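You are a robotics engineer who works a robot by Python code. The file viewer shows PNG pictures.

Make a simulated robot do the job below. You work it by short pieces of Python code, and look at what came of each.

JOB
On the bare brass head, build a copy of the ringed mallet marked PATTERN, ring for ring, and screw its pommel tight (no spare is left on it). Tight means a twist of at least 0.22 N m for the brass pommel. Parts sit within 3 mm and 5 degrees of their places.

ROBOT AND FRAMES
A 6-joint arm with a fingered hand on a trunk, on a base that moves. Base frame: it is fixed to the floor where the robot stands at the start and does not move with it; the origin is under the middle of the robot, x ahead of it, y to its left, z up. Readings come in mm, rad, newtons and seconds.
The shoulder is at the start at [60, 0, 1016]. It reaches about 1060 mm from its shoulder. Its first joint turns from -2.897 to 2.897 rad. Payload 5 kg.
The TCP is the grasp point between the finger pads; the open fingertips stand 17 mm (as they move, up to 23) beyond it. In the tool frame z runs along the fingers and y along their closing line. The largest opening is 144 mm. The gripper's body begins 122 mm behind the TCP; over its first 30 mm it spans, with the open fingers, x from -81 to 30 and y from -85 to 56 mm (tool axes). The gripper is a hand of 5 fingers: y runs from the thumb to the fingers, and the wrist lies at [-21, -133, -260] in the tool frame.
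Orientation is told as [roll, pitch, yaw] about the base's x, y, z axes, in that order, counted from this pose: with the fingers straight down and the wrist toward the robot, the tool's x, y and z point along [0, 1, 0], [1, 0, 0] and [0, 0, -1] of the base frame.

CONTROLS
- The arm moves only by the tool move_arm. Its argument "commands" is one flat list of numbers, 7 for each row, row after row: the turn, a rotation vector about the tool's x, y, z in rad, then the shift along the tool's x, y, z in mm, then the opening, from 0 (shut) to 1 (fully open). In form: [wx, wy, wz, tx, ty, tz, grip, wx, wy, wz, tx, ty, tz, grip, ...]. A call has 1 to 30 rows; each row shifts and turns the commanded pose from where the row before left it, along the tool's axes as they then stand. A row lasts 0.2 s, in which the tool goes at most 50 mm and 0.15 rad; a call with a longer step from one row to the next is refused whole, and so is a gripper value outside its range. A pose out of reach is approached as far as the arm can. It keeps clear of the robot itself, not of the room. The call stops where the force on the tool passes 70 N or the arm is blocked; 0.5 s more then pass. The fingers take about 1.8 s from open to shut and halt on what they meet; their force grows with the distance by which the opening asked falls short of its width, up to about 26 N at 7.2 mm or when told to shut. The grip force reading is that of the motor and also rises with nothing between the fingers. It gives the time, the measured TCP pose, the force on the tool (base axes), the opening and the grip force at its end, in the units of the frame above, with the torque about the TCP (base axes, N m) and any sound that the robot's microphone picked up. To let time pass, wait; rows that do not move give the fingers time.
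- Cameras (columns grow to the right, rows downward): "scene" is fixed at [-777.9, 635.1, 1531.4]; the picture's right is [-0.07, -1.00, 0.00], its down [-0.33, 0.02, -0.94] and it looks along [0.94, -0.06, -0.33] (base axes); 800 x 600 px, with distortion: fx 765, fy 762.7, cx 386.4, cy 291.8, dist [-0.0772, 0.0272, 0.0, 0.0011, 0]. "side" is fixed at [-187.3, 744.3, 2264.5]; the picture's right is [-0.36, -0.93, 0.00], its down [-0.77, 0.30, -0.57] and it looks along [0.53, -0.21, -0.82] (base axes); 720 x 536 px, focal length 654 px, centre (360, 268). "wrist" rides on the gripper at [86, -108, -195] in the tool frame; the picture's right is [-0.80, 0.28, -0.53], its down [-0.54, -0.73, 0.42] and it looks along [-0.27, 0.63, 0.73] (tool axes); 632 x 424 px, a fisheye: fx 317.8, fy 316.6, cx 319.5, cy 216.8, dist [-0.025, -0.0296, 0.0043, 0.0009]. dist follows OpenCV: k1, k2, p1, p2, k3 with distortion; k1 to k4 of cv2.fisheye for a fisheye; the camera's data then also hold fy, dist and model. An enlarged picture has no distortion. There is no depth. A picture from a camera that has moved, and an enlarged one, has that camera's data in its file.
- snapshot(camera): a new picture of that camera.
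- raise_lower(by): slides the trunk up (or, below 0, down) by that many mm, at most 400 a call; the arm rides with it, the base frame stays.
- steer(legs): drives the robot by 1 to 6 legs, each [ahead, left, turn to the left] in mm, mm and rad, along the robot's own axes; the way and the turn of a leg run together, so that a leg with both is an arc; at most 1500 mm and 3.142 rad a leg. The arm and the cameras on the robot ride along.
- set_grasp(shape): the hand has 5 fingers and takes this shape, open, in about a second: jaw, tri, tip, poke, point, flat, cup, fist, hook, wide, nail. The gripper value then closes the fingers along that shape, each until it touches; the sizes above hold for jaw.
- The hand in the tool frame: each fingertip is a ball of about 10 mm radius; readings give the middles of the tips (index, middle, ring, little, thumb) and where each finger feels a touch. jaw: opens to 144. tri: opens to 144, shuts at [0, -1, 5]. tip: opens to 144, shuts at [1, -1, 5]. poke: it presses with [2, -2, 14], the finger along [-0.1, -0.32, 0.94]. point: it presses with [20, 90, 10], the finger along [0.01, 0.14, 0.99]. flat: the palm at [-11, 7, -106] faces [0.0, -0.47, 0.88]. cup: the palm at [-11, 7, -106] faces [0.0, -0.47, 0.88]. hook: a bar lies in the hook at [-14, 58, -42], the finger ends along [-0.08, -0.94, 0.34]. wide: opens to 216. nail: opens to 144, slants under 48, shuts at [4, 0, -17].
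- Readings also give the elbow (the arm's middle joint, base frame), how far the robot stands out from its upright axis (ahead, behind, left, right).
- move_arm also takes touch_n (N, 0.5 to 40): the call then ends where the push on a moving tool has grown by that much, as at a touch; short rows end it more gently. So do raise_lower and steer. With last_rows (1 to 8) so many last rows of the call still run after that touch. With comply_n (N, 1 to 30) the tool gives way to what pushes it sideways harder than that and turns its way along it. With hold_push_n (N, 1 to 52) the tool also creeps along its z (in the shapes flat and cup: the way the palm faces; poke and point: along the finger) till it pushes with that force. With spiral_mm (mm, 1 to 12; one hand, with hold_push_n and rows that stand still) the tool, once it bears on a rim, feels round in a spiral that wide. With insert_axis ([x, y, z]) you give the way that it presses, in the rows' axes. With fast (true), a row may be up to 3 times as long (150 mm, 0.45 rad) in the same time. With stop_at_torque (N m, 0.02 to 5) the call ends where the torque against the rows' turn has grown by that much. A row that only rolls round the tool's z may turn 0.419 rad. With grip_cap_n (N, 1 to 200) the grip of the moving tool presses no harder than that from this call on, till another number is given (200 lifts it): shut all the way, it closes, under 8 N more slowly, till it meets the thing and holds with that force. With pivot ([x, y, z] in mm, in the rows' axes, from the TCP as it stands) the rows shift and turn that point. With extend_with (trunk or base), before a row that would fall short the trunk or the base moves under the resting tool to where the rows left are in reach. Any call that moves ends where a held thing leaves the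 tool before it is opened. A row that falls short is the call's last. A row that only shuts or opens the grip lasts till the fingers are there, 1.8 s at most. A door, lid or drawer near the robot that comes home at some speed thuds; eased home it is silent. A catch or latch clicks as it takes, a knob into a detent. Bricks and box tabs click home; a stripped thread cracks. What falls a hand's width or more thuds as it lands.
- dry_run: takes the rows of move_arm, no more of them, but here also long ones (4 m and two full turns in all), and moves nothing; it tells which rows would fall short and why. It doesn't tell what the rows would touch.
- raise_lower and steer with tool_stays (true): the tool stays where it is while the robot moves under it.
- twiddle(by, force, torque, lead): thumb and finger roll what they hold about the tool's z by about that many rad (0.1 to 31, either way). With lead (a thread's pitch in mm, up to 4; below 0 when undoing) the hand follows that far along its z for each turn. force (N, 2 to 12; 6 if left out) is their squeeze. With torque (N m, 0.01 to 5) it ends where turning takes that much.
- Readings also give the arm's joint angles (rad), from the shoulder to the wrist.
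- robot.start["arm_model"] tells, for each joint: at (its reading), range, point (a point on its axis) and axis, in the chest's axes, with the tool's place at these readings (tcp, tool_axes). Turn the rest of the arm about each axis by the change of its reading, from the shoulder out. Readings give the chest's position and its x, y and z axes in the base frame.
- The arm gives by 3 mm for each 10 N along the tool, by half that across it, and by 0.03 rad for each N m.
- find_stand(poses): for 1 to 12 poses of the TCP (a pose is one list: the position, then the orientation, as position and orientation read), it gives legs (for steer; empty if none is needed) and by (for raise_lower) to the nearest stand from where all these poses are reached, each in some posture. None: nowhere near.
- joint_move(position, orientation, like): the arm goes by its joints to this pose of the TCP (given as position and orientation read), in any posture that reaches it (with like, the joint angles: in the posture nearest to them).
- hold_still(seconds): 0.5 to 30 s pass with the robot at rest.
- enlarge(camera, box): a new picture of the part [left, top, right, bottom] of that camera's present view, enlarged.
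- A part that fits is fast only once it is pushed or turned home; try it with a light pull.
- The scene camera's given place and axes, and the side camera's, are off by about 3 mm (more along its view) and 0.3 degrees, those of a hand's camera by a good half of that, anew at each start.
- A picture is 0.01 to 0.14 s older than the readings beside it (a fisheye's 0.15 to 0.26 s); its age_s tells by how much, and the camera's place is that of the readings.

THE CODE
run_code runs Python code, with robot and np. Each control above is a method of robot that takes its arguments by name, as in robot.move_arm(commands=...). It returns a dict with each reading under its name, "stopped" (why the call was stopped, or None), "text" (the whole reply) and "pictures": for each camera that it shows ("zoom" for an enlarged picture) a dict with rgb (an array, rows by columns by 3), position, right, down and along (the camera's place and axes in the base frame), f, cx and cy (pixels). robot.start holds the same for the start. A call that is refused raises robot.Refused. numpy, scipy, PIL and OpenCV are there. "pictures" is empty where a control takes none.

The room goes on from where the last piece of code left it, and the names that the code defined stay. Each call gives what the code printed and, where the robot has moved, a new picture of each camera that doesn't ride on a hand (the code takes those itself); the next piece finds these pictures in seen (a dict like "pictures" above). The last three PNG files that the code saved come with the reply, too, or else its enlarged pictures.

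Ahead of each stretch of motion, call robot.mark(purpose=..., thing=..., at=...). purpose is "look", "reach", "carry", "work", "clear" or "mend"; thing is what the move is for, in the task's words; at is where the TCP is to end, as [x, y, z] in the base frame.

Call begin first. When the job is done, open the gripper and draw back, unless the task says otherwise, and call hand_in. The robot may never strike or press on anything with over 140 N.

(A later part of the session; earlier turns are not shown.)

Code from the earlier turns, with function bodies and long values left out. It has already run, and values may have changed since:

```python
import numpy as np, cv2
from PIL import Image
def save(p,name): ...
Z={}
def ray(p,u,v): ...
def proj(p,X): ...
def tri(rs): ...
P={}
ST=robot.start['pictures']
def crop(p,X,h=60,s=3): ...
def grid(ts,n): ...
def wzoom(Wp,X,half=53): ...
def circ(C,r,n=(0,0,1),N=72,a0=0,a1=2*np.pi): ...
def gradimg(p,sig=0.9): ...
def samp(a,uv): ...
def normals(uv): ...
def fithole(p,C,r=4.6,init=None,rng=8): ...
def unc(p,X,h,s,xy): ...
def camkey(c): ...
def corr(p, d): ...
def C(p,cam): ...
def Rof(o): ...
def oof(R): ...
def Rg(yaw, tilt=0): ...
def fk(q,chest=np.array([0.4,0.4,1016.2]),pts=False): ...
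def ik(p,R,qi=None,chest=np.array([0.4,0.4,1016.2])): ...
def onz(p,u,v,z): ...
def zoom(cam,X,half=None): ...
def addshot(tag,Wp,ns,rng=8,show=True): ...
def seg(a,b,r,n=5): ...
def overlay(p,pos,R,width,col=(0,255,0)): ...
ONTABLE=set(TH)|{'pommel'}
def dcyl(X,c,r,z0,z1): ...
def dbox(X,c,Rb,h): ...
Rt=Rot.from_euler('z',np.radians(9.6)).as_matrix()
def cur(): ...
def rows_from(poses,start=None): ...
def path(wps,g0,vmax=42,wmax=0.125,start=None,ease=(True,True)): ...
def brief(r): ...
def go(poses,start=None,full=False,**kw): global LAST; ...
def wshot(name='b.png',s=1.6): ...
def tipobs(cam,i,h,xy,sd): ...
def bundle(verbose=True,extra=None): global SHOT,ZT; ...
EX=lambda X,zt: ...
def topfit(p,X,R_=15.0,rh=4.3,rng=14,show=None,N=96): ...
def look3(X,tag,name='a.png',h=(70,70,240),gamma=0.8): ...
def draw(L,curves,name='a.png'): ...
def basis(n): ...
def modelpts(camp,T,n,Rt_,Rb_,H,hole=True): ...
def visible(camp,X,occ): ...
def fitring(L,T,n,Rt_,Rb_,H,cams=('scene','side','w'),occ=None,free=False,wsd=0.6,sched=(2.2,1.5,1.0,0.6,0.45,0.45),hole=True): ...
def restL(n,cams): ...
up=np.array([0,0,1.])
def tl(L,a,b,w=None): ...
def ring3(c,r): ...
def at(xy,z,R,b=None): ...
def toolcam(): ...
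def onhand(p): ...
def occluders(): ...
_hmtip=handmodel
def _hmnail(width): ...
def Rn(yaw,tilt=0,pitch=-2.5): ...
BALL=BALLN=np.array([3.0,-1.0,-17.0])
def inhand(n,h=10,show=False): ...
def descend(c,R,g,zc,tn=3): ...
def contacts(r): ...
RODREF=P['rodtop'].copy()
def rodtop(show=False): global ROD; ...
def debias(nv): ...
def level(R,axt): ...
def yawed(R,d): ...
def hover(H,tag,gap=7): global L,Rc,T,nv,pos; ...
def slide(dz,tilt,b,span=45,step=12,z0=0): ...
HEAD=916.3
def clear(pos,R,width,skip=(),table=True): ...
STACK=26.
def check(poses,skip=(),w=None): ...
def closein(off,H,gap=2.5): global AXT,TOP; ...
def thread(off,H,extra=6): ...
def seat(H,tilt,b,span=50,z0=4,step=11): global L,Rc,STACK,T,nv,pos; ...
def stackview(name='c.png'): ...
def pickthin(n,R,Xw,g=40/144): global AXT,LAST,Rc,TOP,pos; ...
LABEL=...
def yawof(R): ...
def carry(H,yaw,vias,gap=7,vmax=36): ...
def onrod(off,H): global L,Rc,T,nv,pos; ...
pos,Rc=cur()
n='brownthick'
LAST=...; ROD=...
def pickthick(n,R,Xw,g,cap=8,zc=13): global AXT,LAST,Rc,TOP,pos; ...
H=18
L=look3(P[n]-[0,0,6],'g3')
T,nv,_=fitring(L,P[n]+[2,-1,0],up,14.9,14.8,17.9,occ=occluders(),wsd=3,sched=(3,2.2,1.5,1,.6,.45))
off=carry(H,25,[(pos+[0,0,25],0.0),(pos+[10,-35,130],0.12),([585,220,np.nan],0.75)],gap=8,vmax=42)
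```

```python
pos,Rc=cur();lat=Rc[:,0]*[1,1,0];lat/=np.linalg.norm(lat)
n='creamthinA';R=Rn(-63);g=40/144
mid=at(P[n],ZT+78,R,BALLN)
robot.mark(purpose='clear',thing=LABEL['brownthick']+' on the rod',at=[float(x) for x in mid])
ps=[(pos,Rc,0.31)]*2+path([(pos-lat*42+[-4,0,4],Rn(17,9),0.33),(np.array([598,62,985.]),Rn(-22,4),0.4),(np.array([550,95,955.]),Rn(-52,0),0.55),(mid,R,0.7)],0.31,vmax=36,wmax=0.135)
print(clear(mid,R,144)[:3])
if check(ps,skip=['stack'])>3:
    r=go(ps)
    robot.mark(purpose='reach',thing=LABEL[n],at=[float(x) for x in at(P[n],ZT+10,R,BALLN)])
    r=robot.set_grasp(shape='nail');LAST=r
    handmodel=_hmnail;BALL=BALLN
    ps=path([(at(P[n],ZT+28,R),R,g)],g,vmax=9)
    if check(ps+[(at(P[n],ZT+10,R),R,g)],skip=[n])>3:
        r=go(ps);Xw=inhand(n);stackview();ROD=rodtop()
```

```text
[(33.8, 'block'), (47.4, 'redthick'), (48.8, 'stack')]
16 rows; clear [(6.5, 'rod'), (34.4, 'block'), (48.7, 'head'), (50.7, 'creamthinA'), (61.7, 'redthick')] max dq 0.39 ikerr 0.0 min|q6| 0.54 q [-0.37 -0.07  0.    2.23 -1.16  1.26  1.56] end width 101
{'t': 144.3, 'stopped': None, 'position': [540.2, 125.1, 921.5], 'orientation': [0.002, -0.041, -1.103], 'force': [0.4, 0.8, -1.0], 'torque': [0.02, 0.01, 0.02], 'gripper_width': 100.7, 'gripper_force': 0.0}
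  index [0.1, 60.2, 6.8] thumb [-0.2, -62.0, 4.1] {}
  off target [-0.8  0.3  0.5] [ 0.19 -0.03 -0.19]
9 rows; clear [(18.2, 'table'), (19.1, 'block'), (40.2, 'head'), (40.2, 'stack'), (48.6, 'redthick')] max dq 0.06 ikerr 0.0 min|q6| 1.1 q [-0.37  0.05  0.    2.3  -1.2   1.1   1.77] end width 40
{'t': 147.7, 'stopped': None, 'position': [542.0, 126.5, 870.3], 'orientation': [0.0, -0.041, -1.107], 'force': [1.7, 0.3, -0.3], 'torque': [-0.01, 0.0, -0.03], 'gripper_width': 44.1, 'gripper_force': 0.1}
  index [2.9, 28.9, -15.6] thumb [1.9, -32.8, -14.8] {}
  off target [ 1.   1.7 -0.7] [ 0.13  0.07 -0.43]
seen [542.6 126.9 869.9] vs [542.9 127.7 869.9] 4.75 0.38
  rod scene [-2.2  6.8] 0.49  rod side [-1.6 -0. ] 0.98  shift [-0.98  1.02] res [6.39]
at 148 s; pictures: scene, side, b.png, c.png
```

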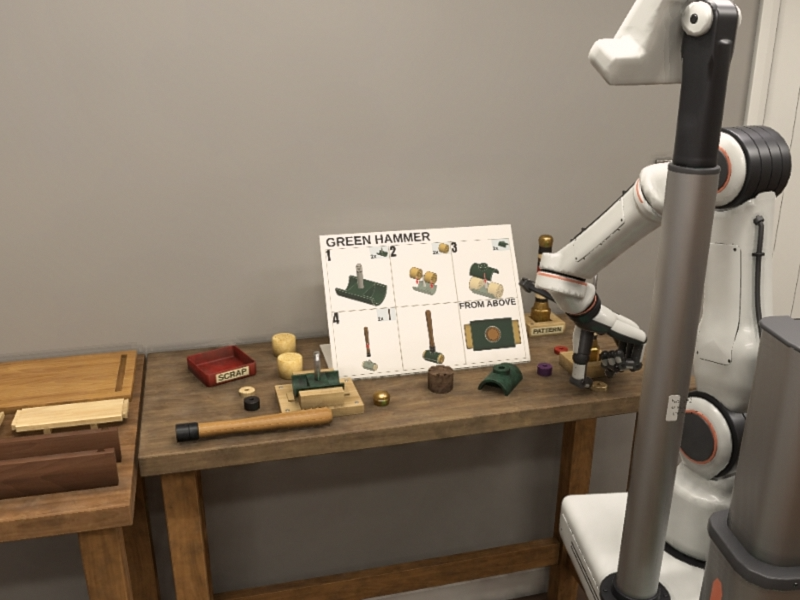

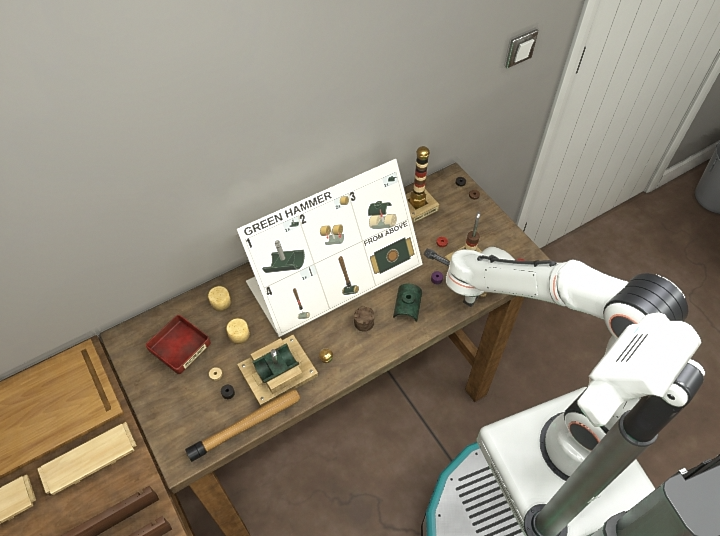

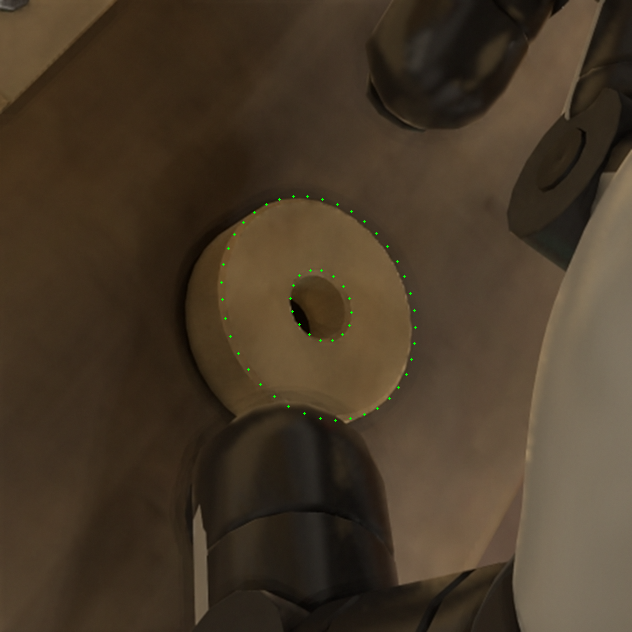

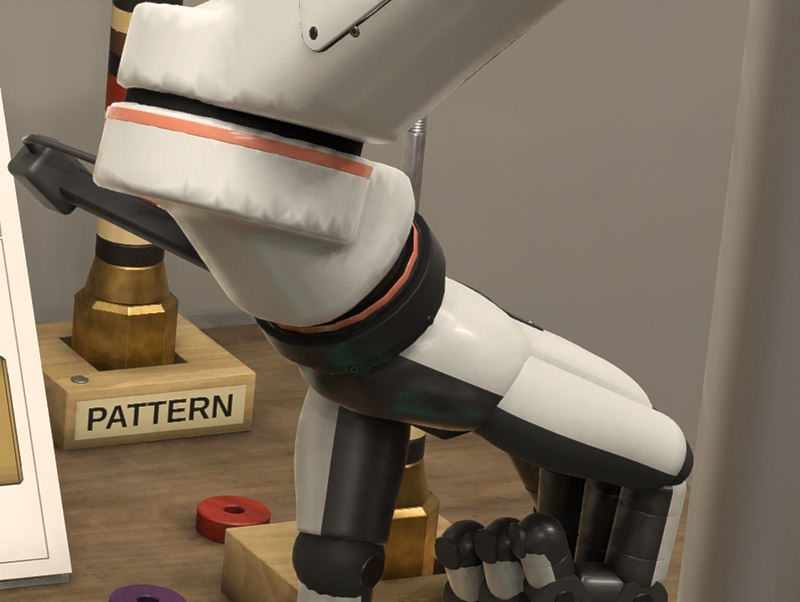

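```python
ROD=RODREF+[0.27,0.58,0]
ok=pickthin(n,R,Xw);print(ok)
def wristtop(z=-16.0):
    """the held ring's top centre in the tool frame, by the wrist camera alone"""
    pos,Rc=cur();X=pos+Rc@np.array([2.5,-0.5,z]);Wp=wshot(None);p=wzoom(onhand(Wp),X);ph=onhand(p)
    uv,r_,sc=topfit(ph,X,rh=4.6,rng=25);Xw=onz(ph,*uv,X[2])
    im=np.asarray(p['rgb']).astype(np.uint8).copy()
    for q in proj(ph,np.vstack([circ(Xw,4.6,N=16),circ(Xw,15,N=40)])): cv2.circle(im,tuple(np.round(q).astype(int)),1,(0,255,0),-1)
    Image.fromarray(im).save('b.png');t=(Xw-pos)@Rc;print('top in tool',t.round(1),round(sc,2));return t
TOP=wristtop()
```

```text
{'t': 149.5, 'stopped': "stopped in row 7: the force on the tool changed by as much as was asked; the commanded pose now lies on the row's line, as far along as the tool got", 'position': [542.2, 123.7, 855.5], 'orientation': [0.001, -0.041, -1.095], 'force': [-0.4, 0.1, 0.4], 'torque': [0.0, -0.02, -0.02], 'gripper_width': 39.8, 'gripper_force': 0.1}
  index [2.7, 29.8, -16.5] thumb [2.9, -32.6, -18.2] {}
  off target [ 1.4 -0.5  8. ] [0.16 0.02 0.26]
  no touch 0
  no touch 4
{'t': 151.6, 'stopped': None, 'position': [541.2, 123.1, 854.2], 'orientation': [0.003, -0.043, -1.098], 'force': [-0.5, 0.6, 4.3], 'torque': [0.02, -0.03, -0.01], 'gripper_width': 22.5, 'gripper_force': 4.9}
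  index [4.2, 20.1, -16.1] thumb [2.4, -25.5, -17.8] {'touch': [[5.2, 12.3, -12.8], None, None, None, [3.0, -17.7, -14.8]]}
  finger 0 ball h 11.2 touch-ball (tool) [ 1.  -7.8  3.3] below by deg 25.2
  finger 4 ball h 11.0 touch-ball (tool) [0.6 7.8 3. ] below by deg 18.5
{'t': 152.5, 'stopped': None, 'position': [540.6, 122.9, 865.5], 'orientation': [0.001, -0.043, -1.098], 'force': [1.5, -1.1, -0.2], 'torque': [0.04, -0.02, 0.06], 'gripper_width': 22.0, 'gripper_force': 5.1}
  index [4.2, 20.1, -16.1] thumb [2.4, -25.5, -17.8] {'touch': [[3.1, 12.0, -15.0], None, None, None, [4.3, -16.0, -16.6]]}
  off target [-0.6 -0.2 -1.7] [-0.05  0.1  -0.  ]
  finger 0 ball h 22.5 touch-ball (tool) [-1.1 -8.1  1.1] below by deg 10.1
  finger 4 ball h 22.3 touch-ball (tool) [1.9 9.5 1.2] below by deg 4.6
True
top in tool [  2.7   0.3 -16. ] 0.38
at 152 s; pictures: scene, side, b.png
```

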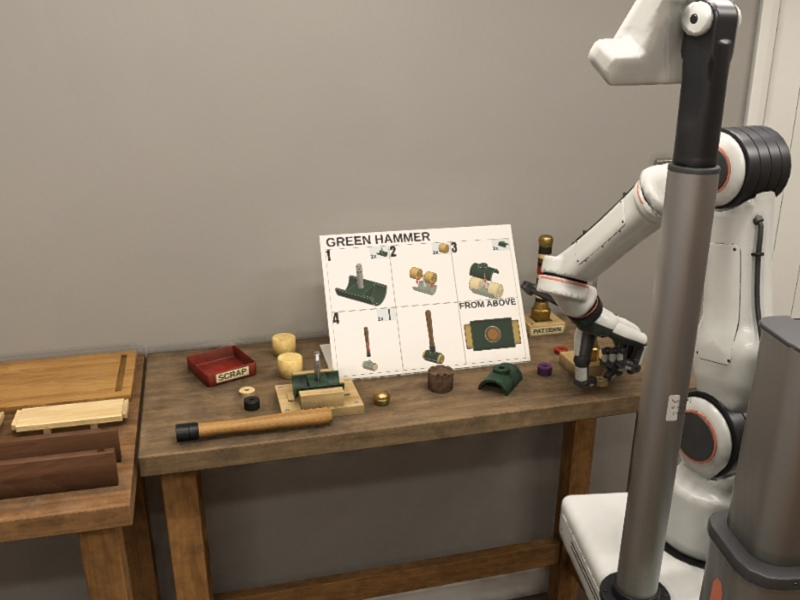

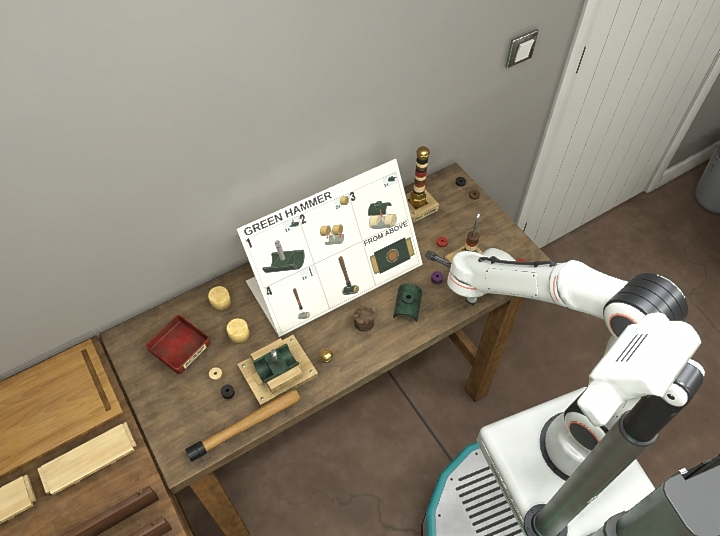

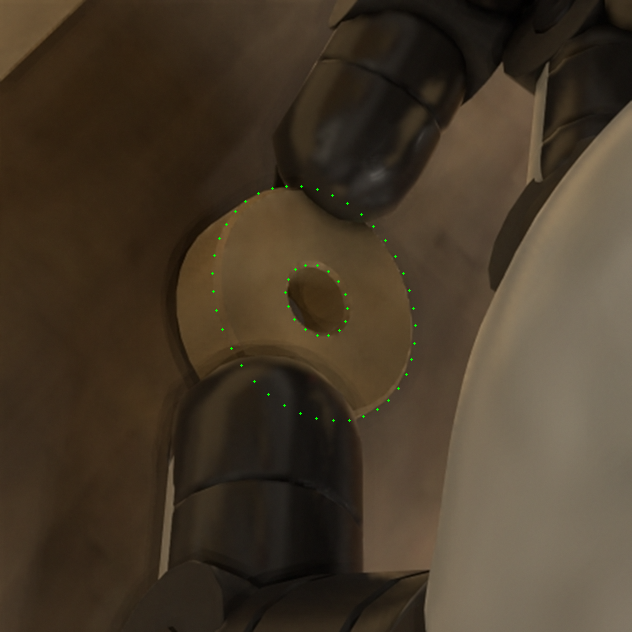

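```python
ONTABLE.discard(n);H=10;TOP=TOP+[-0.5,-0.3,0.3]
off=carry(H,18,[(pos+[-6,0,40],0.04),(pos+[-10,-6,150],0.35),([575,117,np.nan],0.75)],gap=7,vmax=34)
if off is not None: ok=onrod(off,H);print(ok)
```

```text
part-rod 7.0
15 rows; clear [(10.8, 'rod'), (26.5, 'block'), (35.2, 'table'), (41.8, 'stack'), (45.1, 'head')] max dq 0.25 ikerr 0.0 min|q6| 0.85 q [ 0.13 -0.13  0.    1.9   0.16  0.91 -0.88] end width 24
{'t': 156.0, 'stopped': None, 'position': [633.9, 123.0, 1077.7], 'orientation': [0.0, -0.046, 0.319], 'force': [0.6, -0.3, -0.5], 'torque': [-0.03, 0.01, -0.02], 'gripper_width': 21.4, 'gripper_force': 4.8}
  index [4.2, 20.1, -16.1] thumb [3.0, -23.9, -17.9] {'touch': [[4.0, 12.2, -14.6], None, None, None, [3.4, -14.9, -16.1]]}
  off target [0.1 1.2 0.2] [-0.   -0.18  0.27]
  finger 0 ball h 234.8 touch-ball (tool) [-0.2 -7.9  1.5] below by deg 13.4
  finger 4 ball h 234.6 touch-ball (tool) [0.4 9.  1.8] below by deg 8.7
top [ 633.66  124.04 1092.82] lean deg [ 1.21 -0.3 ] dims [15.03 14.81  9.9 ] wrist off [ 0.14  1.44 -0.46] n [49, 76, 64] med 0.41
rod - ring bottom [-0.83 -0.44 -6.68]
{'t': 157.7, 'stopped': None, 'position': [633.2, 122.7, 1054.8], 'orientation': [-0.003, -0.047, 0.317], 'force': [-0.5, 0.1, 0.3], 'torque': [-0.03, 0.01, 0.02], 'gripper_width': 21.4, 'gripper_force': 4.9}
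  index [4.2, 20.1, -16.1] thumb [3.0, -23.9, -17.9] {'touch': [[4.1, 12.3, -13.7], None, None, None, [3.7, -14.4, -15.3]]}
  off target [ 0.1  0.1 -0.2] [-0.15 -0.11 -0.12]
  finger 0 ball h 211.9 touch-ball (tool) [-0.1 -7.8  2.4] below by deg 19.8
  finger 4 ball h 211.6 touch-ball (tool) [0.7 9.5 2.6] below by deg 12.6
top [ 633.12  123.27 1069.47] lean deg [ 1.56 -1.63] dims [15.17 14.82  9.9 ] wrist off [0.08 1.22 0.44] n [34, 53, 37] med 0.35
top-rod [ 0.6 -0.4 -6.7] in tool [  0.5   0.8 -14.7] [  2.2  -0.  -15.7]
True
at 158 s; pictures: scene, side, a.png
```

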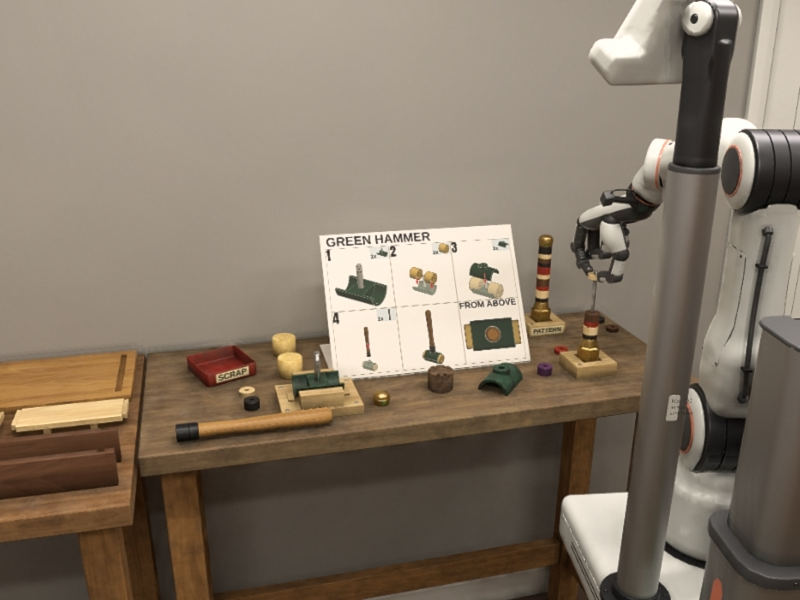

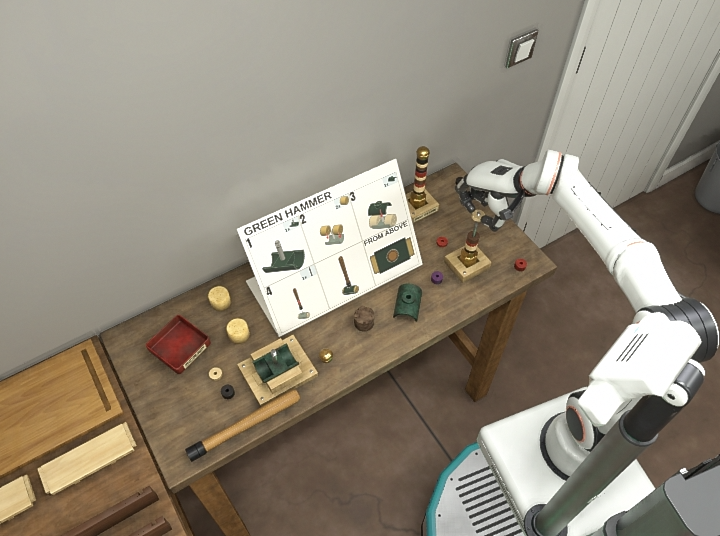

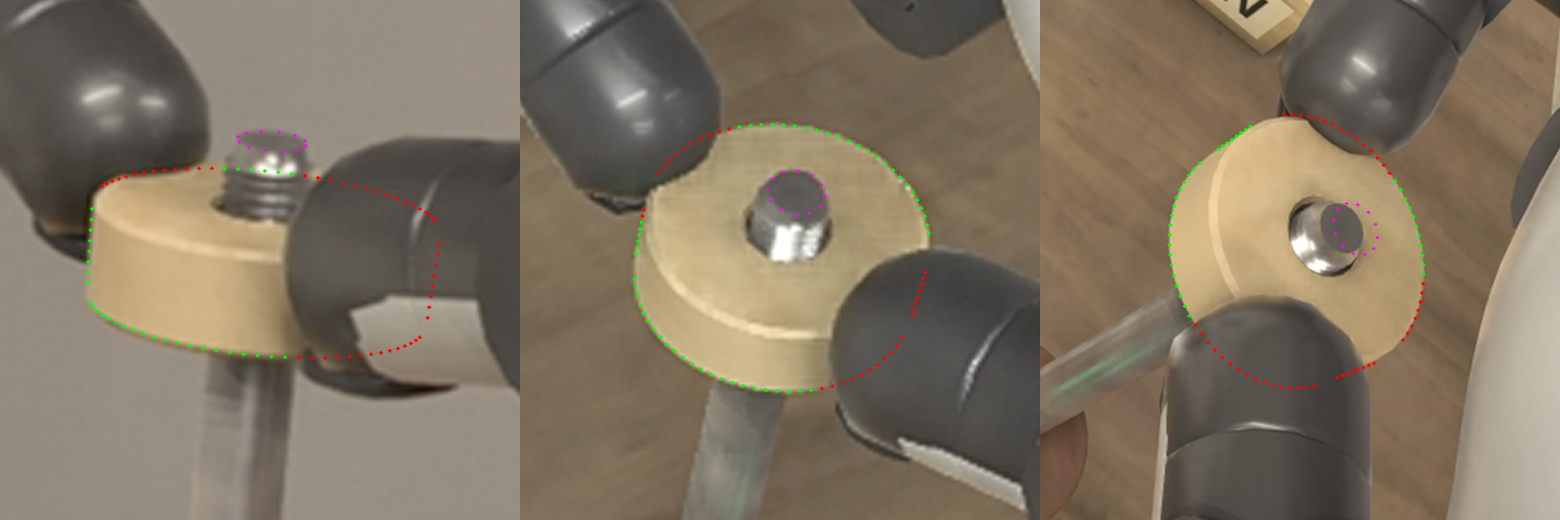

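```python
T[2]-=0.8
r=seat(10,10,[3.0,-1.5,-15.5],span=30,z0=0)
```

```text
8 rows; clear [(4.0, 'rod'), (72.6, 'head'), (100.9, 'block'), (110.5, 'board'), (132.0, 'redthinB')] max dq 0.09 ikerr 0.0 min|q6| 0.82 q [ 0.21 -0.02  0.    2.03  0.52  0.82 -1.15] end width 24
{'t': 159.6, 'stopped': None, 'position': [632.6, 124.5, 983.2], 'orientation': [0.171, -0.042, 0.312], 'force': [1.2, 1.1, 0.7], 'torque': [-0.02, -0.02, 0.01], 'gripper_width': 21.7, 'gripper_force': 4.9}
  index [4.2, 20.1, -16.1] thumb [3.0, -23.9, -17.9] {'touch': [[3.0, 11.6, -14.7], None, None, None, [4.6, -15.6, -16.7]]}
  off target [ 0.2 -0.8 -1.1] [-0.11  0.22  0.18]
  finger 0 ball h 140.7 touch-ball (tool) [-1.2 -8.5  1.4] below by deg 12.9
  finger 4 ball h 140.4 touch-ball (tool) [1.6 8.3 1.2] below by deg 3.8
top [632.53 123.21 999.79] lean deg [ 0.69 -3.21] dims [14.91 14.81  9.9 ] wrist off [-0.06  0.25 -0.11] n [34, 48, 31] med 0.33
off seat [ 0.05 -0.46  1.49]
at 160 s; pictures: scene, side, a.png
```

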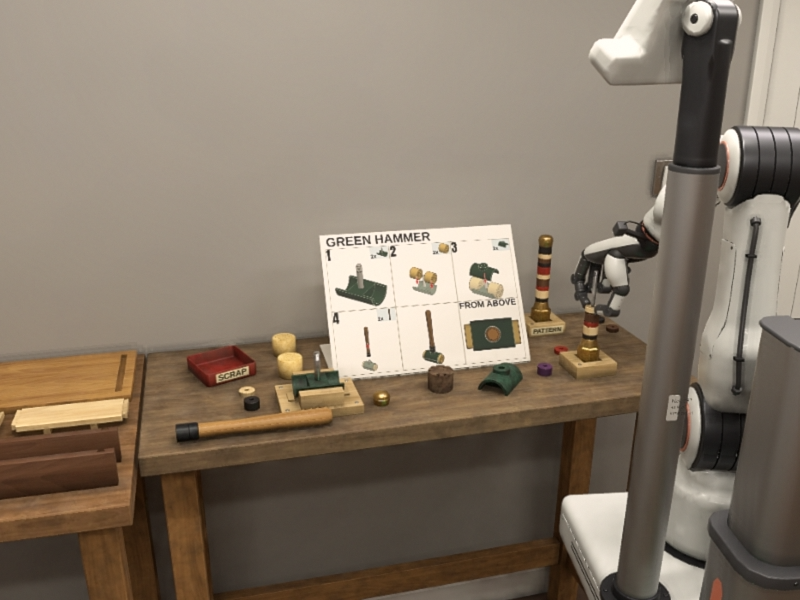

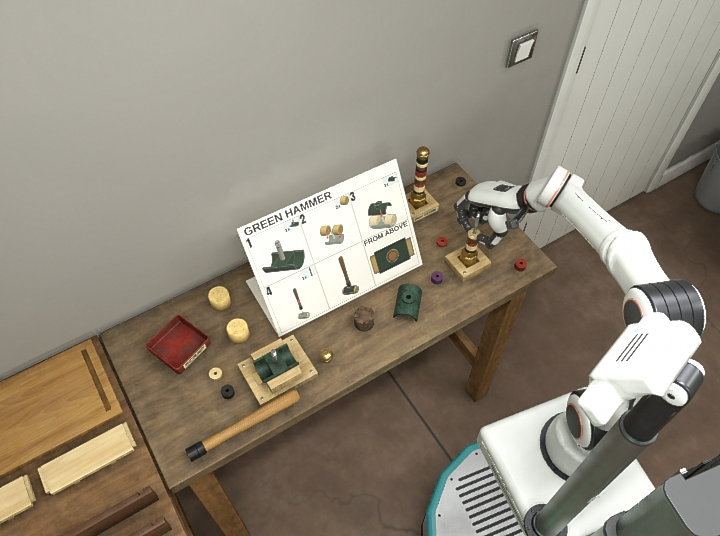

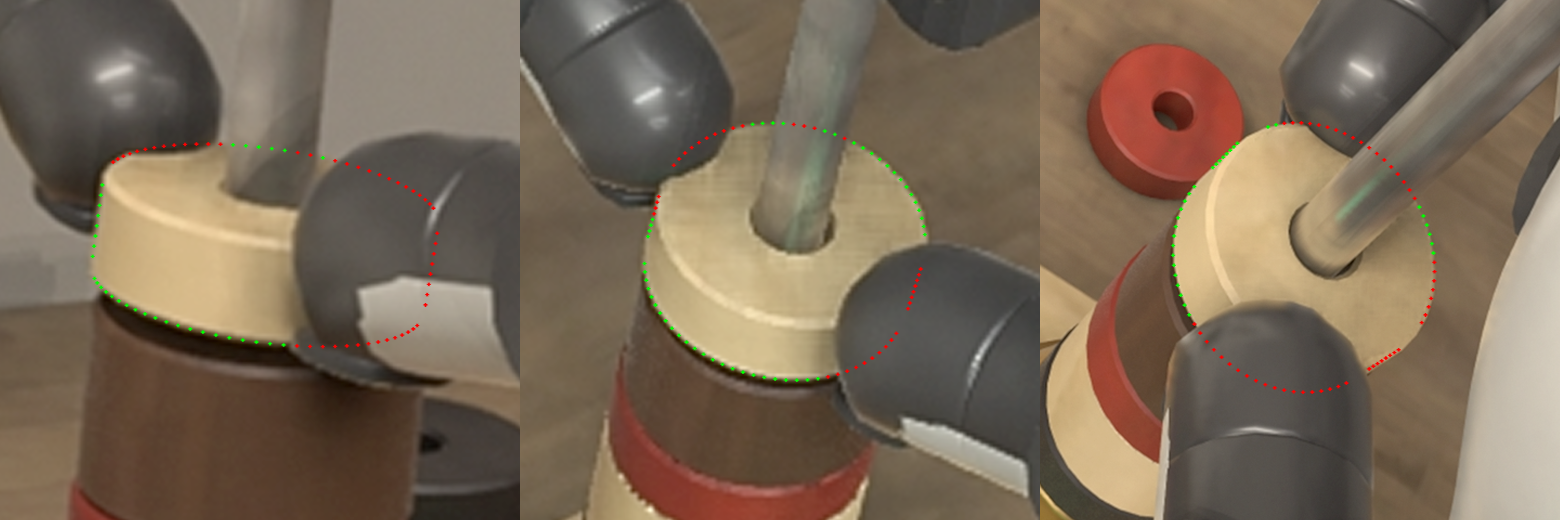

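```python
def rodcheck():
    global ROD
    X=rodtop()
    if np.linalg.norm(X-ROD)<0.9: ROD=X
    else: print('  rod reading differs, kept',ROD.round(2))
print('seat err',T[2]-(HEAD+STACK))
if abs(T[2]-(HEAD+STACK))<4:
    pos,Rc=cur();lat=Rc[:,0]*[1,1,0];lat/=np.linalg.norm(lat)
    n='redthick';R=Rn(22);g=41/144
    pre=at(P[n],ZT+38,R,BALLN)
    robot.mark(purpose='clear',thing=LABEL['creamthinA']+' on the rod',at=[float(x) for x in pos-lat*45])
    ps1=[(pos+[0,0,0.5],Rc,0.29)]
    ps=path([(pos-lat*44+[-3,0,2],Rc,g),(np.array([600,15,945.]),Rn(21,3),g),(pre,R,g)],0.29,vmax=34)
    if check(ps,skip=['stack',n],w=41)>3:
        r=go(ps1)
        robot.mark(purpose='reach',thing=LABEL[n],at=[float(x) for x in at(P[n],ZT+11,R,BALLN)])
        r=go(ps);Xw=inhand(n);stackview();rodcheck()
```

```text
seat err 1.4858436183351387
9 rows; clear [(9.8, 'rod'), (46.2, 'table'), (51.5, 'block'), (65.6, 'head'), (109.6, 'board')] max dq 0.1 ikerr 0.0 min|q6| 0.74 q [ 0.49  0.04  0.    2.22  0.78  0.74 -1.81] end width 41
{'t': 161.3, 'stopped': None, 'position': [632.4, 124.5, 983.2], 'orientation': [0.171, -0.042, 0.312], 'force': [0.6, 1.1, 0.1], 'torque': [0.03, 0.03, 0.04], 'gripper_width': 40.7, 'gripper_force': 0.1}
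  index [3.1, 31.0, -15.5] thumb [1.9, -32.7, -17.2] {}
  off target [-0.2  0.  -0.5] [0. 0. 0.]
{'t': 163.5, 'stopped': None, 'position': [577.2, -6.7, 882.2], 'orientation': [0.002, -0.046, 0.382], 'force': [-0.1, 0.5, 0.5], 'torque': [0.05, 0.0, 0.0], 'gripper_width': 39.9, 'gripper_force': 0.0}
  index [3.4, 30.3, -15.8] thumb [2.1, -32.3, -16.7] {}
  off target [-2.1 -1.4  1.2] [ 0.16 -0.08 -0.11]
seen [572.5  -2.7 877.9] vs [576.6  -3.2 877.9] 4.37 0.54
  rod scene [-1.4 -0.4] 0.98  rod side [-1.  -0.2] 0.98  shift [0.28 0.35] res [0.24]
at 164 s; pictures: scene, side, b.png, c.png
```

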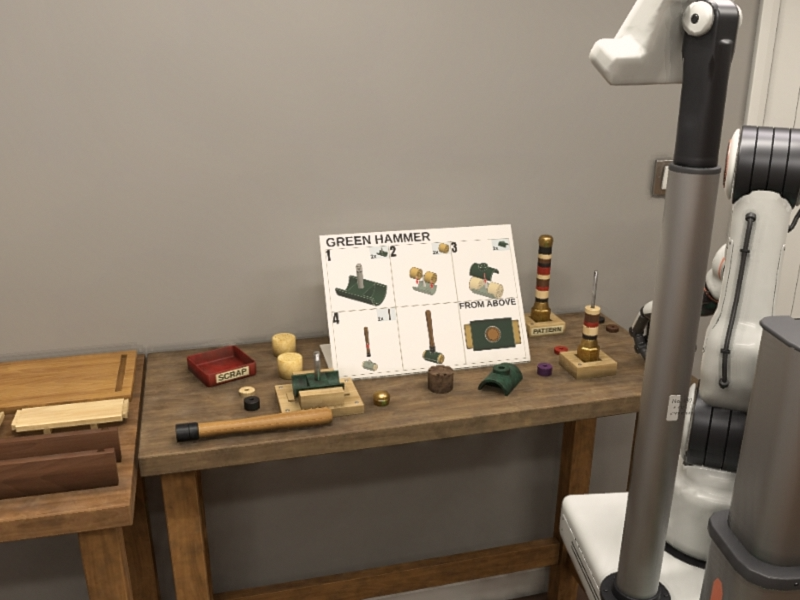

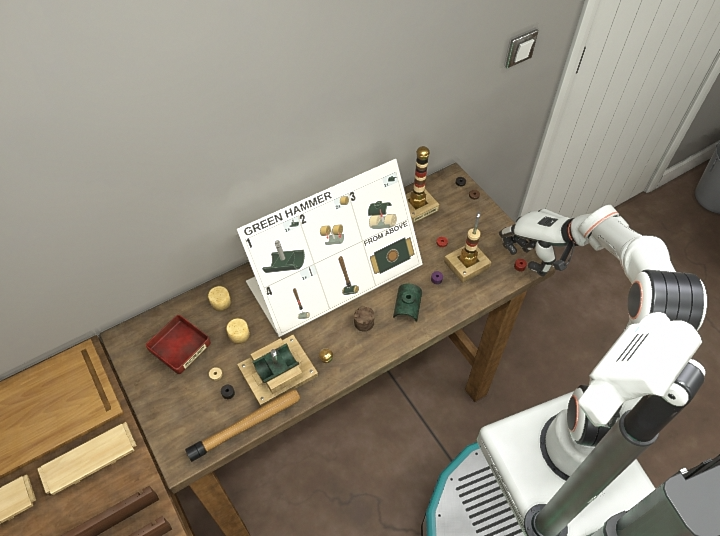

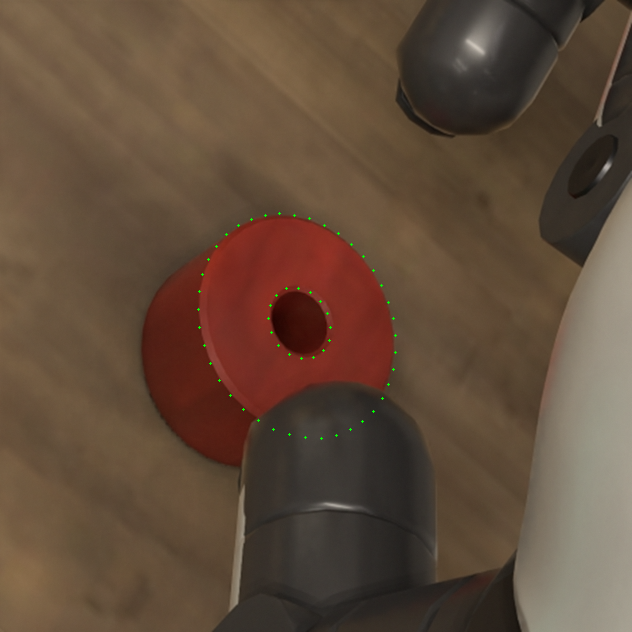

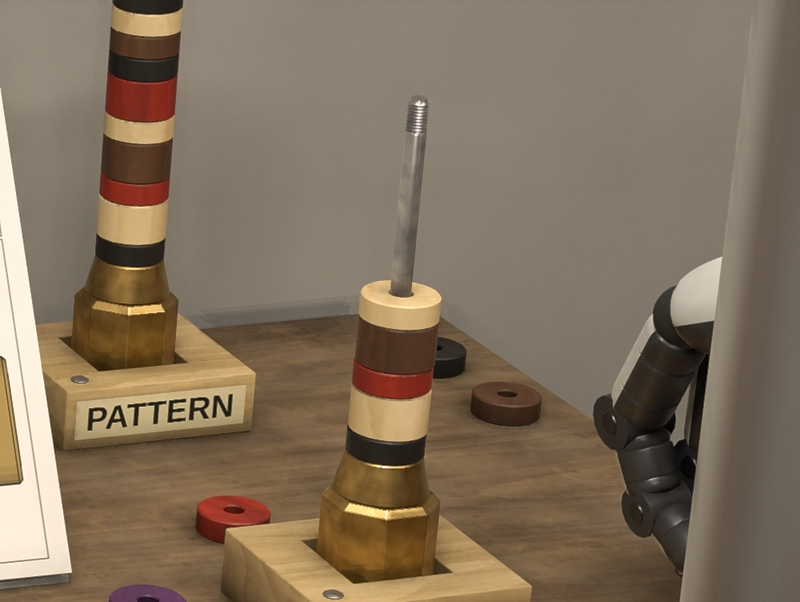

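```python
ok=pickthick(n,R,Xw,g,cap=7,zc=10.5);print(ok)
```

```text
{'t': 165.7, 'stopped': "stopped in row 6: the force on the tool changed by as much as was asked; the commanded pose now lies on the row's line, as far along as the tool got", 'position': [576.6, -2.2, 855.2], 'orientation': [0.001, -0.04, 0.384], 'force': [-0.2, 0.0, 0.9], 'torque': [0.0, 0.01, 0.01], 'gripper_width': 39.9, 'gripper_force': 0.0}
  index [3.4, 30.3, -15.8] thumb [2.1, -32.3, -16.7] {'touch': [None, None, None, None, [1.9, -31.5, -5.4]]}
  off target [0.8 2.7 7.2] [-0.02  0.21  0.  ]
  no touch 0
  finger 4 ball h 10.7 touch-ball (tool) [-0.2  0.8 11.3] below by deg 83.6
seen [ 5.755e+02 -5.000e-01  8.779e+02] vs [573.1  -2.7 877.9] 4.75 0.43
ball h 12.2 lateral -1.0
{'t': 167.2, 'stopped': None, 'position': [576.4, -2.2, 855.0], 'orientation': [0.0, -0.041, 0.381], 'force': [0.5, -0.5, -0.4], 'torque': [0.0, 0.02, 0.01], 'gripper_width': 21.7, 'gripper_force': 6.8}
  index [3.9, 20.5, -14.7] thumb [2.6, -24.7, -18.5] {'touch': [[2.4, 11.5, -15.1], None, None, None, [4.3, -16.2, -18.0]]}
  off target [-0.2  0.  -0.2] [-0.03 -0.07 -0.17]
  finger 0 ball h 10.6 touch-ball (tool) [-1.5 -9.  -0.4] below by deg -0.2
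  finger 4 ball h 12.6 touch-ball (tool) [1.7 8.5 0.5] below by deg 1.0
seen [576.2  -1.2 877.9] vs [573.1  -2.7 877.9] 4.37 0.46
top in tool [  1.    1.2 -22.8]
True
at 167 s; pictures: scene, side, b.png
```

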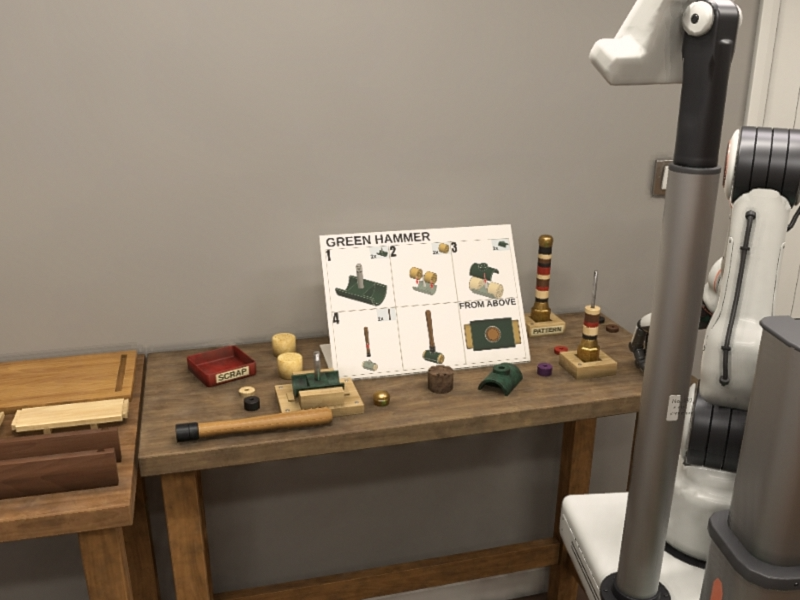

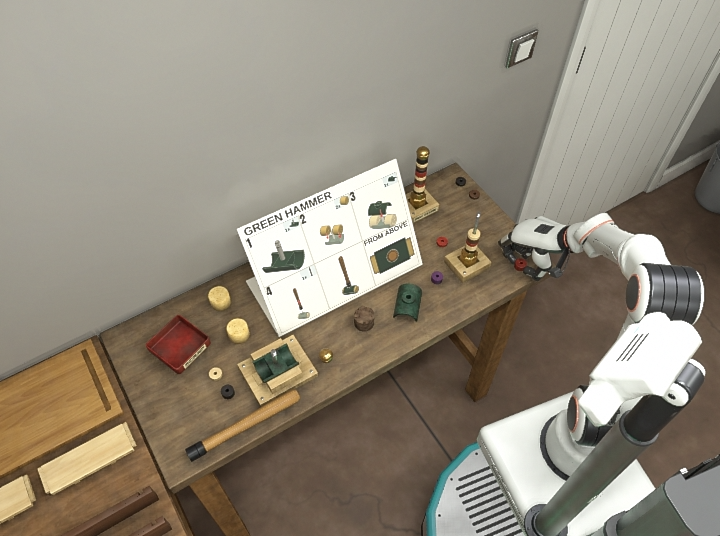

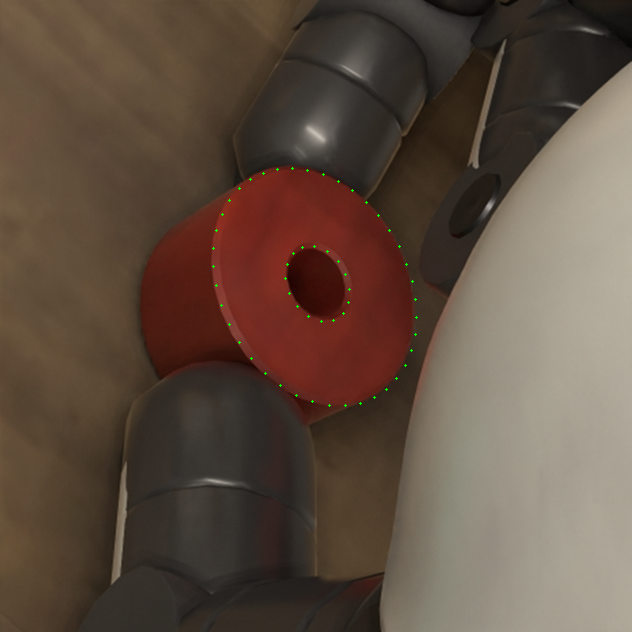

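```python
ONTABLE.discard(n);H=18;TOP=TOP+[0,-0.7,-0.5]
robot.mark(purpose='carry',thing=LABEL[n]+' onto the rod',at=[float(x) for x in [*ROD[:2],HEAD+STACK-6]])
off=carry(H,22,[(pos+[0,0,25],0.0),(pos+[4,10,140],0.3),([605,60,np.nan],0.7)],gap=7,vmax=38)
if off is not None:
    ok=onrod(off,H);print(ok)
    if ok: r=seat(18,10,[3.0,-1.5,-16.5],span=22,z0=0)
```

```text
part-rod 7.0
11 rows; clear [(13.0, 'rod'), (25.3, 'table'), (44.7, 'block'), (61.9, 'head'), (66.8, 'stack')] max dq 0.11 ikerr 0.0 min|q6| 0.71 q [ 0.14 -0.12  0.    1.88  0.2   0.95 -1.  ] end width 24
{'t': 169.8, 'stopped': None, 'position': [633.4, 121.8, 1079.0], 'orientation': [-0.002, -0.038, 0.383], 'force': [0.4, -1.2, -0.6], 'torque': [0.02, 0.0, 0.02], 'gripper_width': 20.9, 'gripper_force': 7.2}
  index [4.7, 20.3, -16.3] thumb [2.6, -24.7, -18.5] {'touch': [[1.7, 11.5, -14.3], None, None, None, [4.5, -16.1, -17.1]]}
  off target [ 0.1 -0.9  1.2] [-0.17  0.12 -0.06]
  finger 0 ball h 236.1 touch-ball (tool) [-3.  -8.8  2. ] below by deg 14.2
  finger 4 ball h 236.6 touch-ball (tool) [1.9 8.6 1.4] below by deg 6.9
top [ 632.96  122.44 1101.29] lean deg [-0.63 -0.47] dims [14.89 14.79 17.9 ] wrist off [ 1.68  0.98 -0.29] n [72, 80, 63] med 0.45
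rod - ring bottom [-0.42  0.82 -7.13]
{'t': 171.9, 'stopped': None, 'position': [633.2, 121.2, 1047.6], 'orientation': [-0.002, -0.042, 0.381], 'force': [-0.5, -0.2, 0.1], 'torque': [0.0, 0.01, -0.01], 'gripper_width': 20.9, 'gripper_force': 6.6}
  index [4.7, 20.3, -16.3] thumb [2.6, -24.7, -18.5] {'touch': [[1.5, 11.7, -14.7], None, None, None, [3.8, -16.0, -17.0]]}
  off target [ 0.2 -1.4 -0.3] [ 0.09 -0.21 -0.11]
  finger 0 ball h 204.8 touch-ball (tool) [-3.2 -8.6  1.6] below by deg 12.1
  finger 4 ball h 205.1 touch-ball (tool) [1.2 8.7 1.5] below by deg 7.3
top [ 632.49  122.56 1070.67] lean deg [-1.39 -0.43] dims [14.89 14.64 17.9 ] wrist off [ 1.14  0.96 -0.04] n [50, 56, 41] med 0.37
top-rod [ 0.  -0.9 -5.5] in tool [  1.5   0.8 -23.1] [  1.    0.5 -23.3]
True
7 rows; clear [(4.7, 'rod'), (81.5, 'head'), (109.8, 'block'), (111.6, 'board'), (136.3, 'ppommel')] max dq 0.08 ikerr 0.0 min|q6| 0.91 q [ 0.23 -0.01  0.    1.99  0.5   0.91 -1.23] end width 24
{'t': 173.5, 'stopped': None, 'position': [632.4, 124.5, 992.5], 'orientation': [0.176, -0.04, 0.378], 'force': [0.1, 0.4, 0.0], 'torque': [-0.03, 0.03, -0.01], 'gripper_width': 21.1, 'gripper_force': 7.2}
  index [3.8, 18.5, -16.3] thumb [3.8, -25.2, -18.1] {'touch': [[2.7, 12.4, -14.9], None, None, None, [5.6, -16.5, -18.0]]}
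  off target [ 0.3  0.6 -0.7] [0.15 0.14 0.25]
  finger 0 ball h 150.0 touch-ball (tool) [-1.1 -6.1  1.4] below by deg 16.6
  finger 4 ball h 150.0 touch-ball (tool) [1.8 8.7 0.1] below by deg -3.6
top [ 632.86  122.49 1016.04] lean deg [-2.31 -0.16] dims [14.9 14.8 17.9] wrist off [-0.82  0.59  0.  ] n [51, 49, 32] med 0.46
off seat [ 0.37 -0.95 -0.26]
at 174 s; pictures: scene, side, a.png
```

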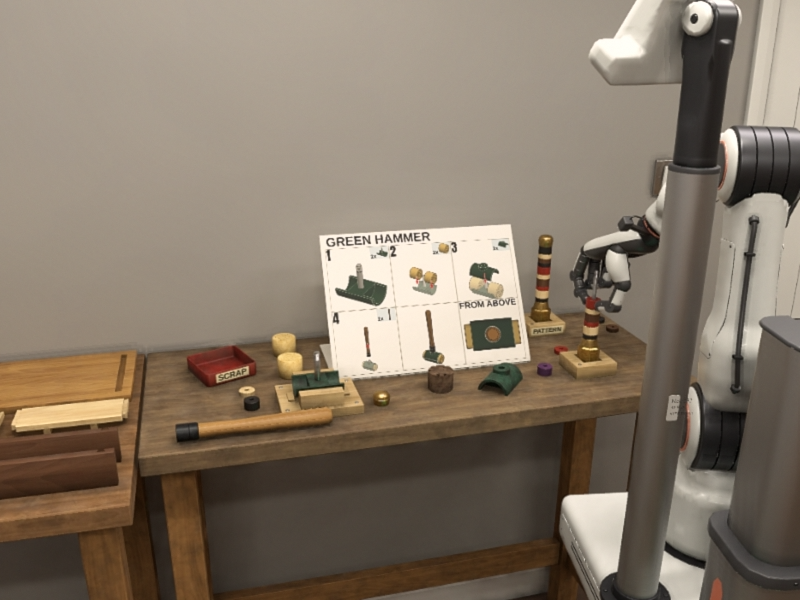

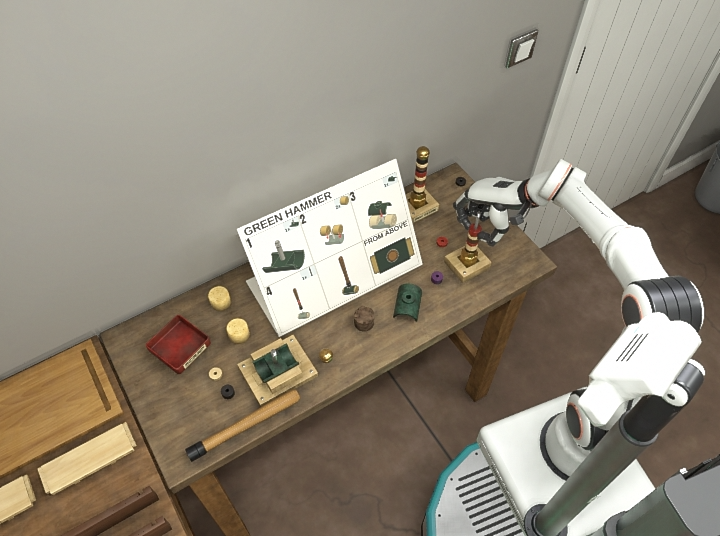

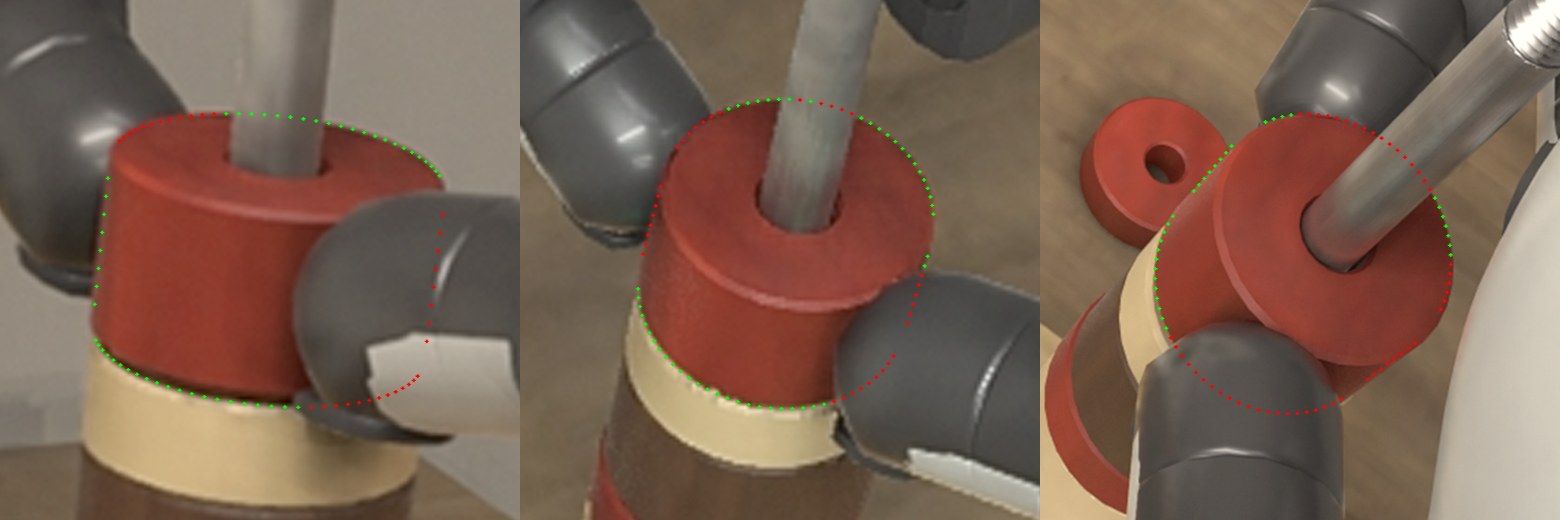

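```python
Sc=C(ST['scene'],'scene');Sd=C(ST['side'],'side')
nrm=Rt[:,0]
BRc=tri([ray(C(Z['sc1'],'scene'),389,272),ray(C(Z['sd1'],'side'),301,87)])[0];FRc=tri([ray(C(Z['sc1'],'scene'),720,497),ray(C(Z['sd1'],'side'),618,416)])[0]
print('table BR',BRc.round(1),BRc@nrm,'FR',FRc.round(1),'blackA',P['blackA']@nrm)
for nm,a,b in [('sw TL',(655,159),(511,39)),('sw BL',(651,197),(506,68)),('sw TR',(687,158),(538,29)),('sw BR',(683,195),(531,57))]:
    X,e=tri([ray(Sc,*a),ray(Sd,*b)]);print(nm,X.round(),np.round(e,1),round(X@nrm,1))
pos,Rc=cur()
La=look3(pos+Rc@[8,60,-45],'k',h=(200,200,316));
pts=pos+np.array([[14,h_,z_] for h_ in range(40,91,10) for z_ in range(-20,-101,-10)])@Rc.T
draw(La,[(pts,(0,255,0)),(pos+np.array([[14,60,-50]])@Rc.T,(255,0,0))])
```

```text
table BR [975.9 -14.9 859. ] 959.7639172515443 FR [541.4 -93.8 860.2] blackA 887.2725779513733
sw TL [1000. -131. 1237.] [0.2 0.2] 964.4
sw BL [1003. -134. 1144.] [2.1 2.1] 966.1
sw TR [1011. -216. 1237.] [0.7 0.7] 960.9
sw BR [1018. -221. 1144.] [0.1 0.1] 967.1
at 174 s; pictures: a.png
```

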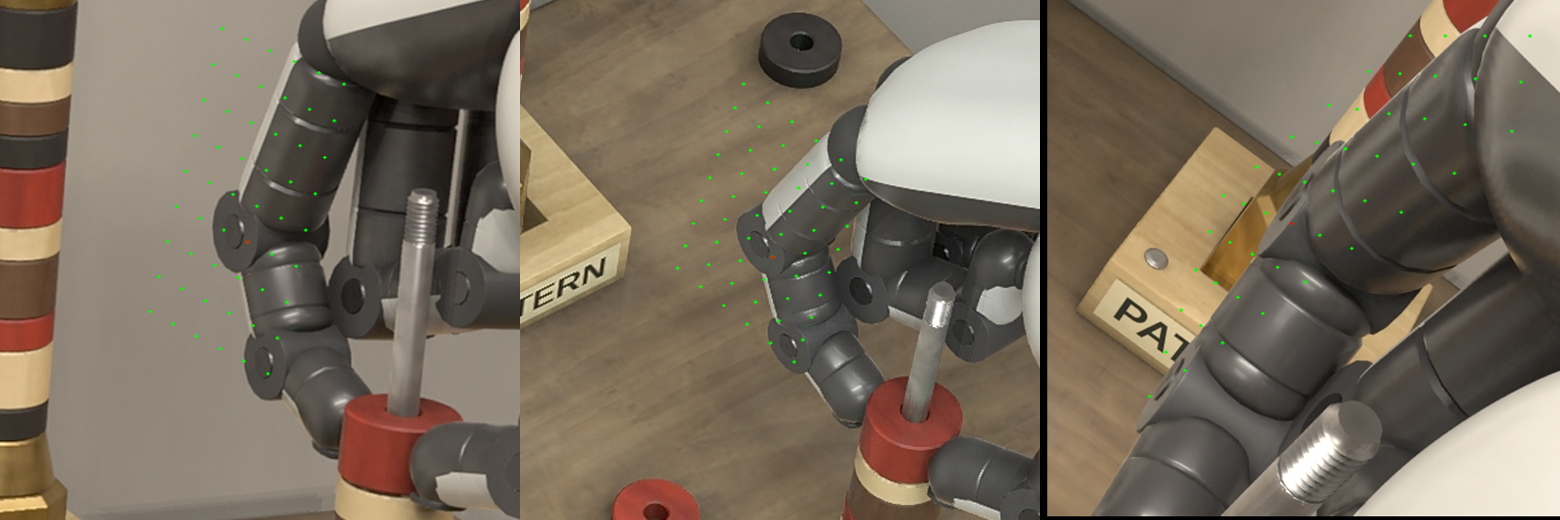

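```python
print('PIP',tl(La,(234,232),(239,244)),'DIP',tl(La,(263,361),(268,347)))
_clear=clear
def clear(pos,R,width,skip=(),table=True):
    S=handmodel(width);X=pos+S[:,:3]@R.T
    return sorted(_clear(pos,R,width,skip,table)+[(round(float((970-X@nrm-S[:,3]).min()),1),'wall')])
for yaw in [-18,-20,-22,-24,-26,40,45]:
    R=Rn(yaw);p_=at(P['blackA'],ZT+10.5,R,BALLN);q,e=ik(p_,R,LAST['joint angles'],np.array(LAST['chest position']))
    print('  ',yaw,clear(p_,R,38,skip=['blackA'],table=False)[:4],q.round(2),round(e))
```

```text
PIP (array([ 14. ,  65.8, -50.7]), array([0., 0.])) DIP (array([ 12.6,  44.4, -21.9]), array([0., 0.]))
   -18 [(2.5, 'brownthin'), (8.6, 'wall'), (23.6, 'ppommel'), (24.3, 'pattern')] [ 0.12  0.74  0.    1.28 -0.42  0.53  0.27] 0
   -20 [(4.0, 'brownthin'), (9.7, 'wall'), (18.6, 'ppommel'), (19.0, 'pattern')] [ 0.11  0.74  0.    1.28 -0.48  0.55  0.35] 0
   -22 [(5.6, 'brownthin'), (10.9, 'wall'), (13.6, 'ppommel'), (13.8, 'pattern')] [ 0.1   0.74  0.    1.27 -0.53  0.56  0.42] 0
   -24 [(7.2, 'brownthin'), (8.6, 'pattern'), (8.7, 'ppommel'), (12.1, 'wall')] [ 0.1   0.75  0.    1.27 -0.58  0.58  0.49] 0
   -26 [(3.4, 'pattern'), (4.0, 'ppommel'), (8.8, 'brownthin'), (13.5, 'wall')] [ 0.09  0.75  0.    1.27 -0.63  0.6   0.55] 0
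   40 [(2.3, 'wall'), (4.2, 'brownthin'), (75.9, 'pblock'), (106.7, 'phead')] [ 0.29  1.02  0.    0.79  0.34  1.2  -1.59] 0
   45 [(-0.9, 'wall'), (8.2, 'brownthin'), (70.1, 'pblock'), (101.3, 'phead')] [ 0.3   1.09  0.    0.67  0.3   1.32 -1.67] 0
at 174 s; pictures: none, as the robot has not moved
```

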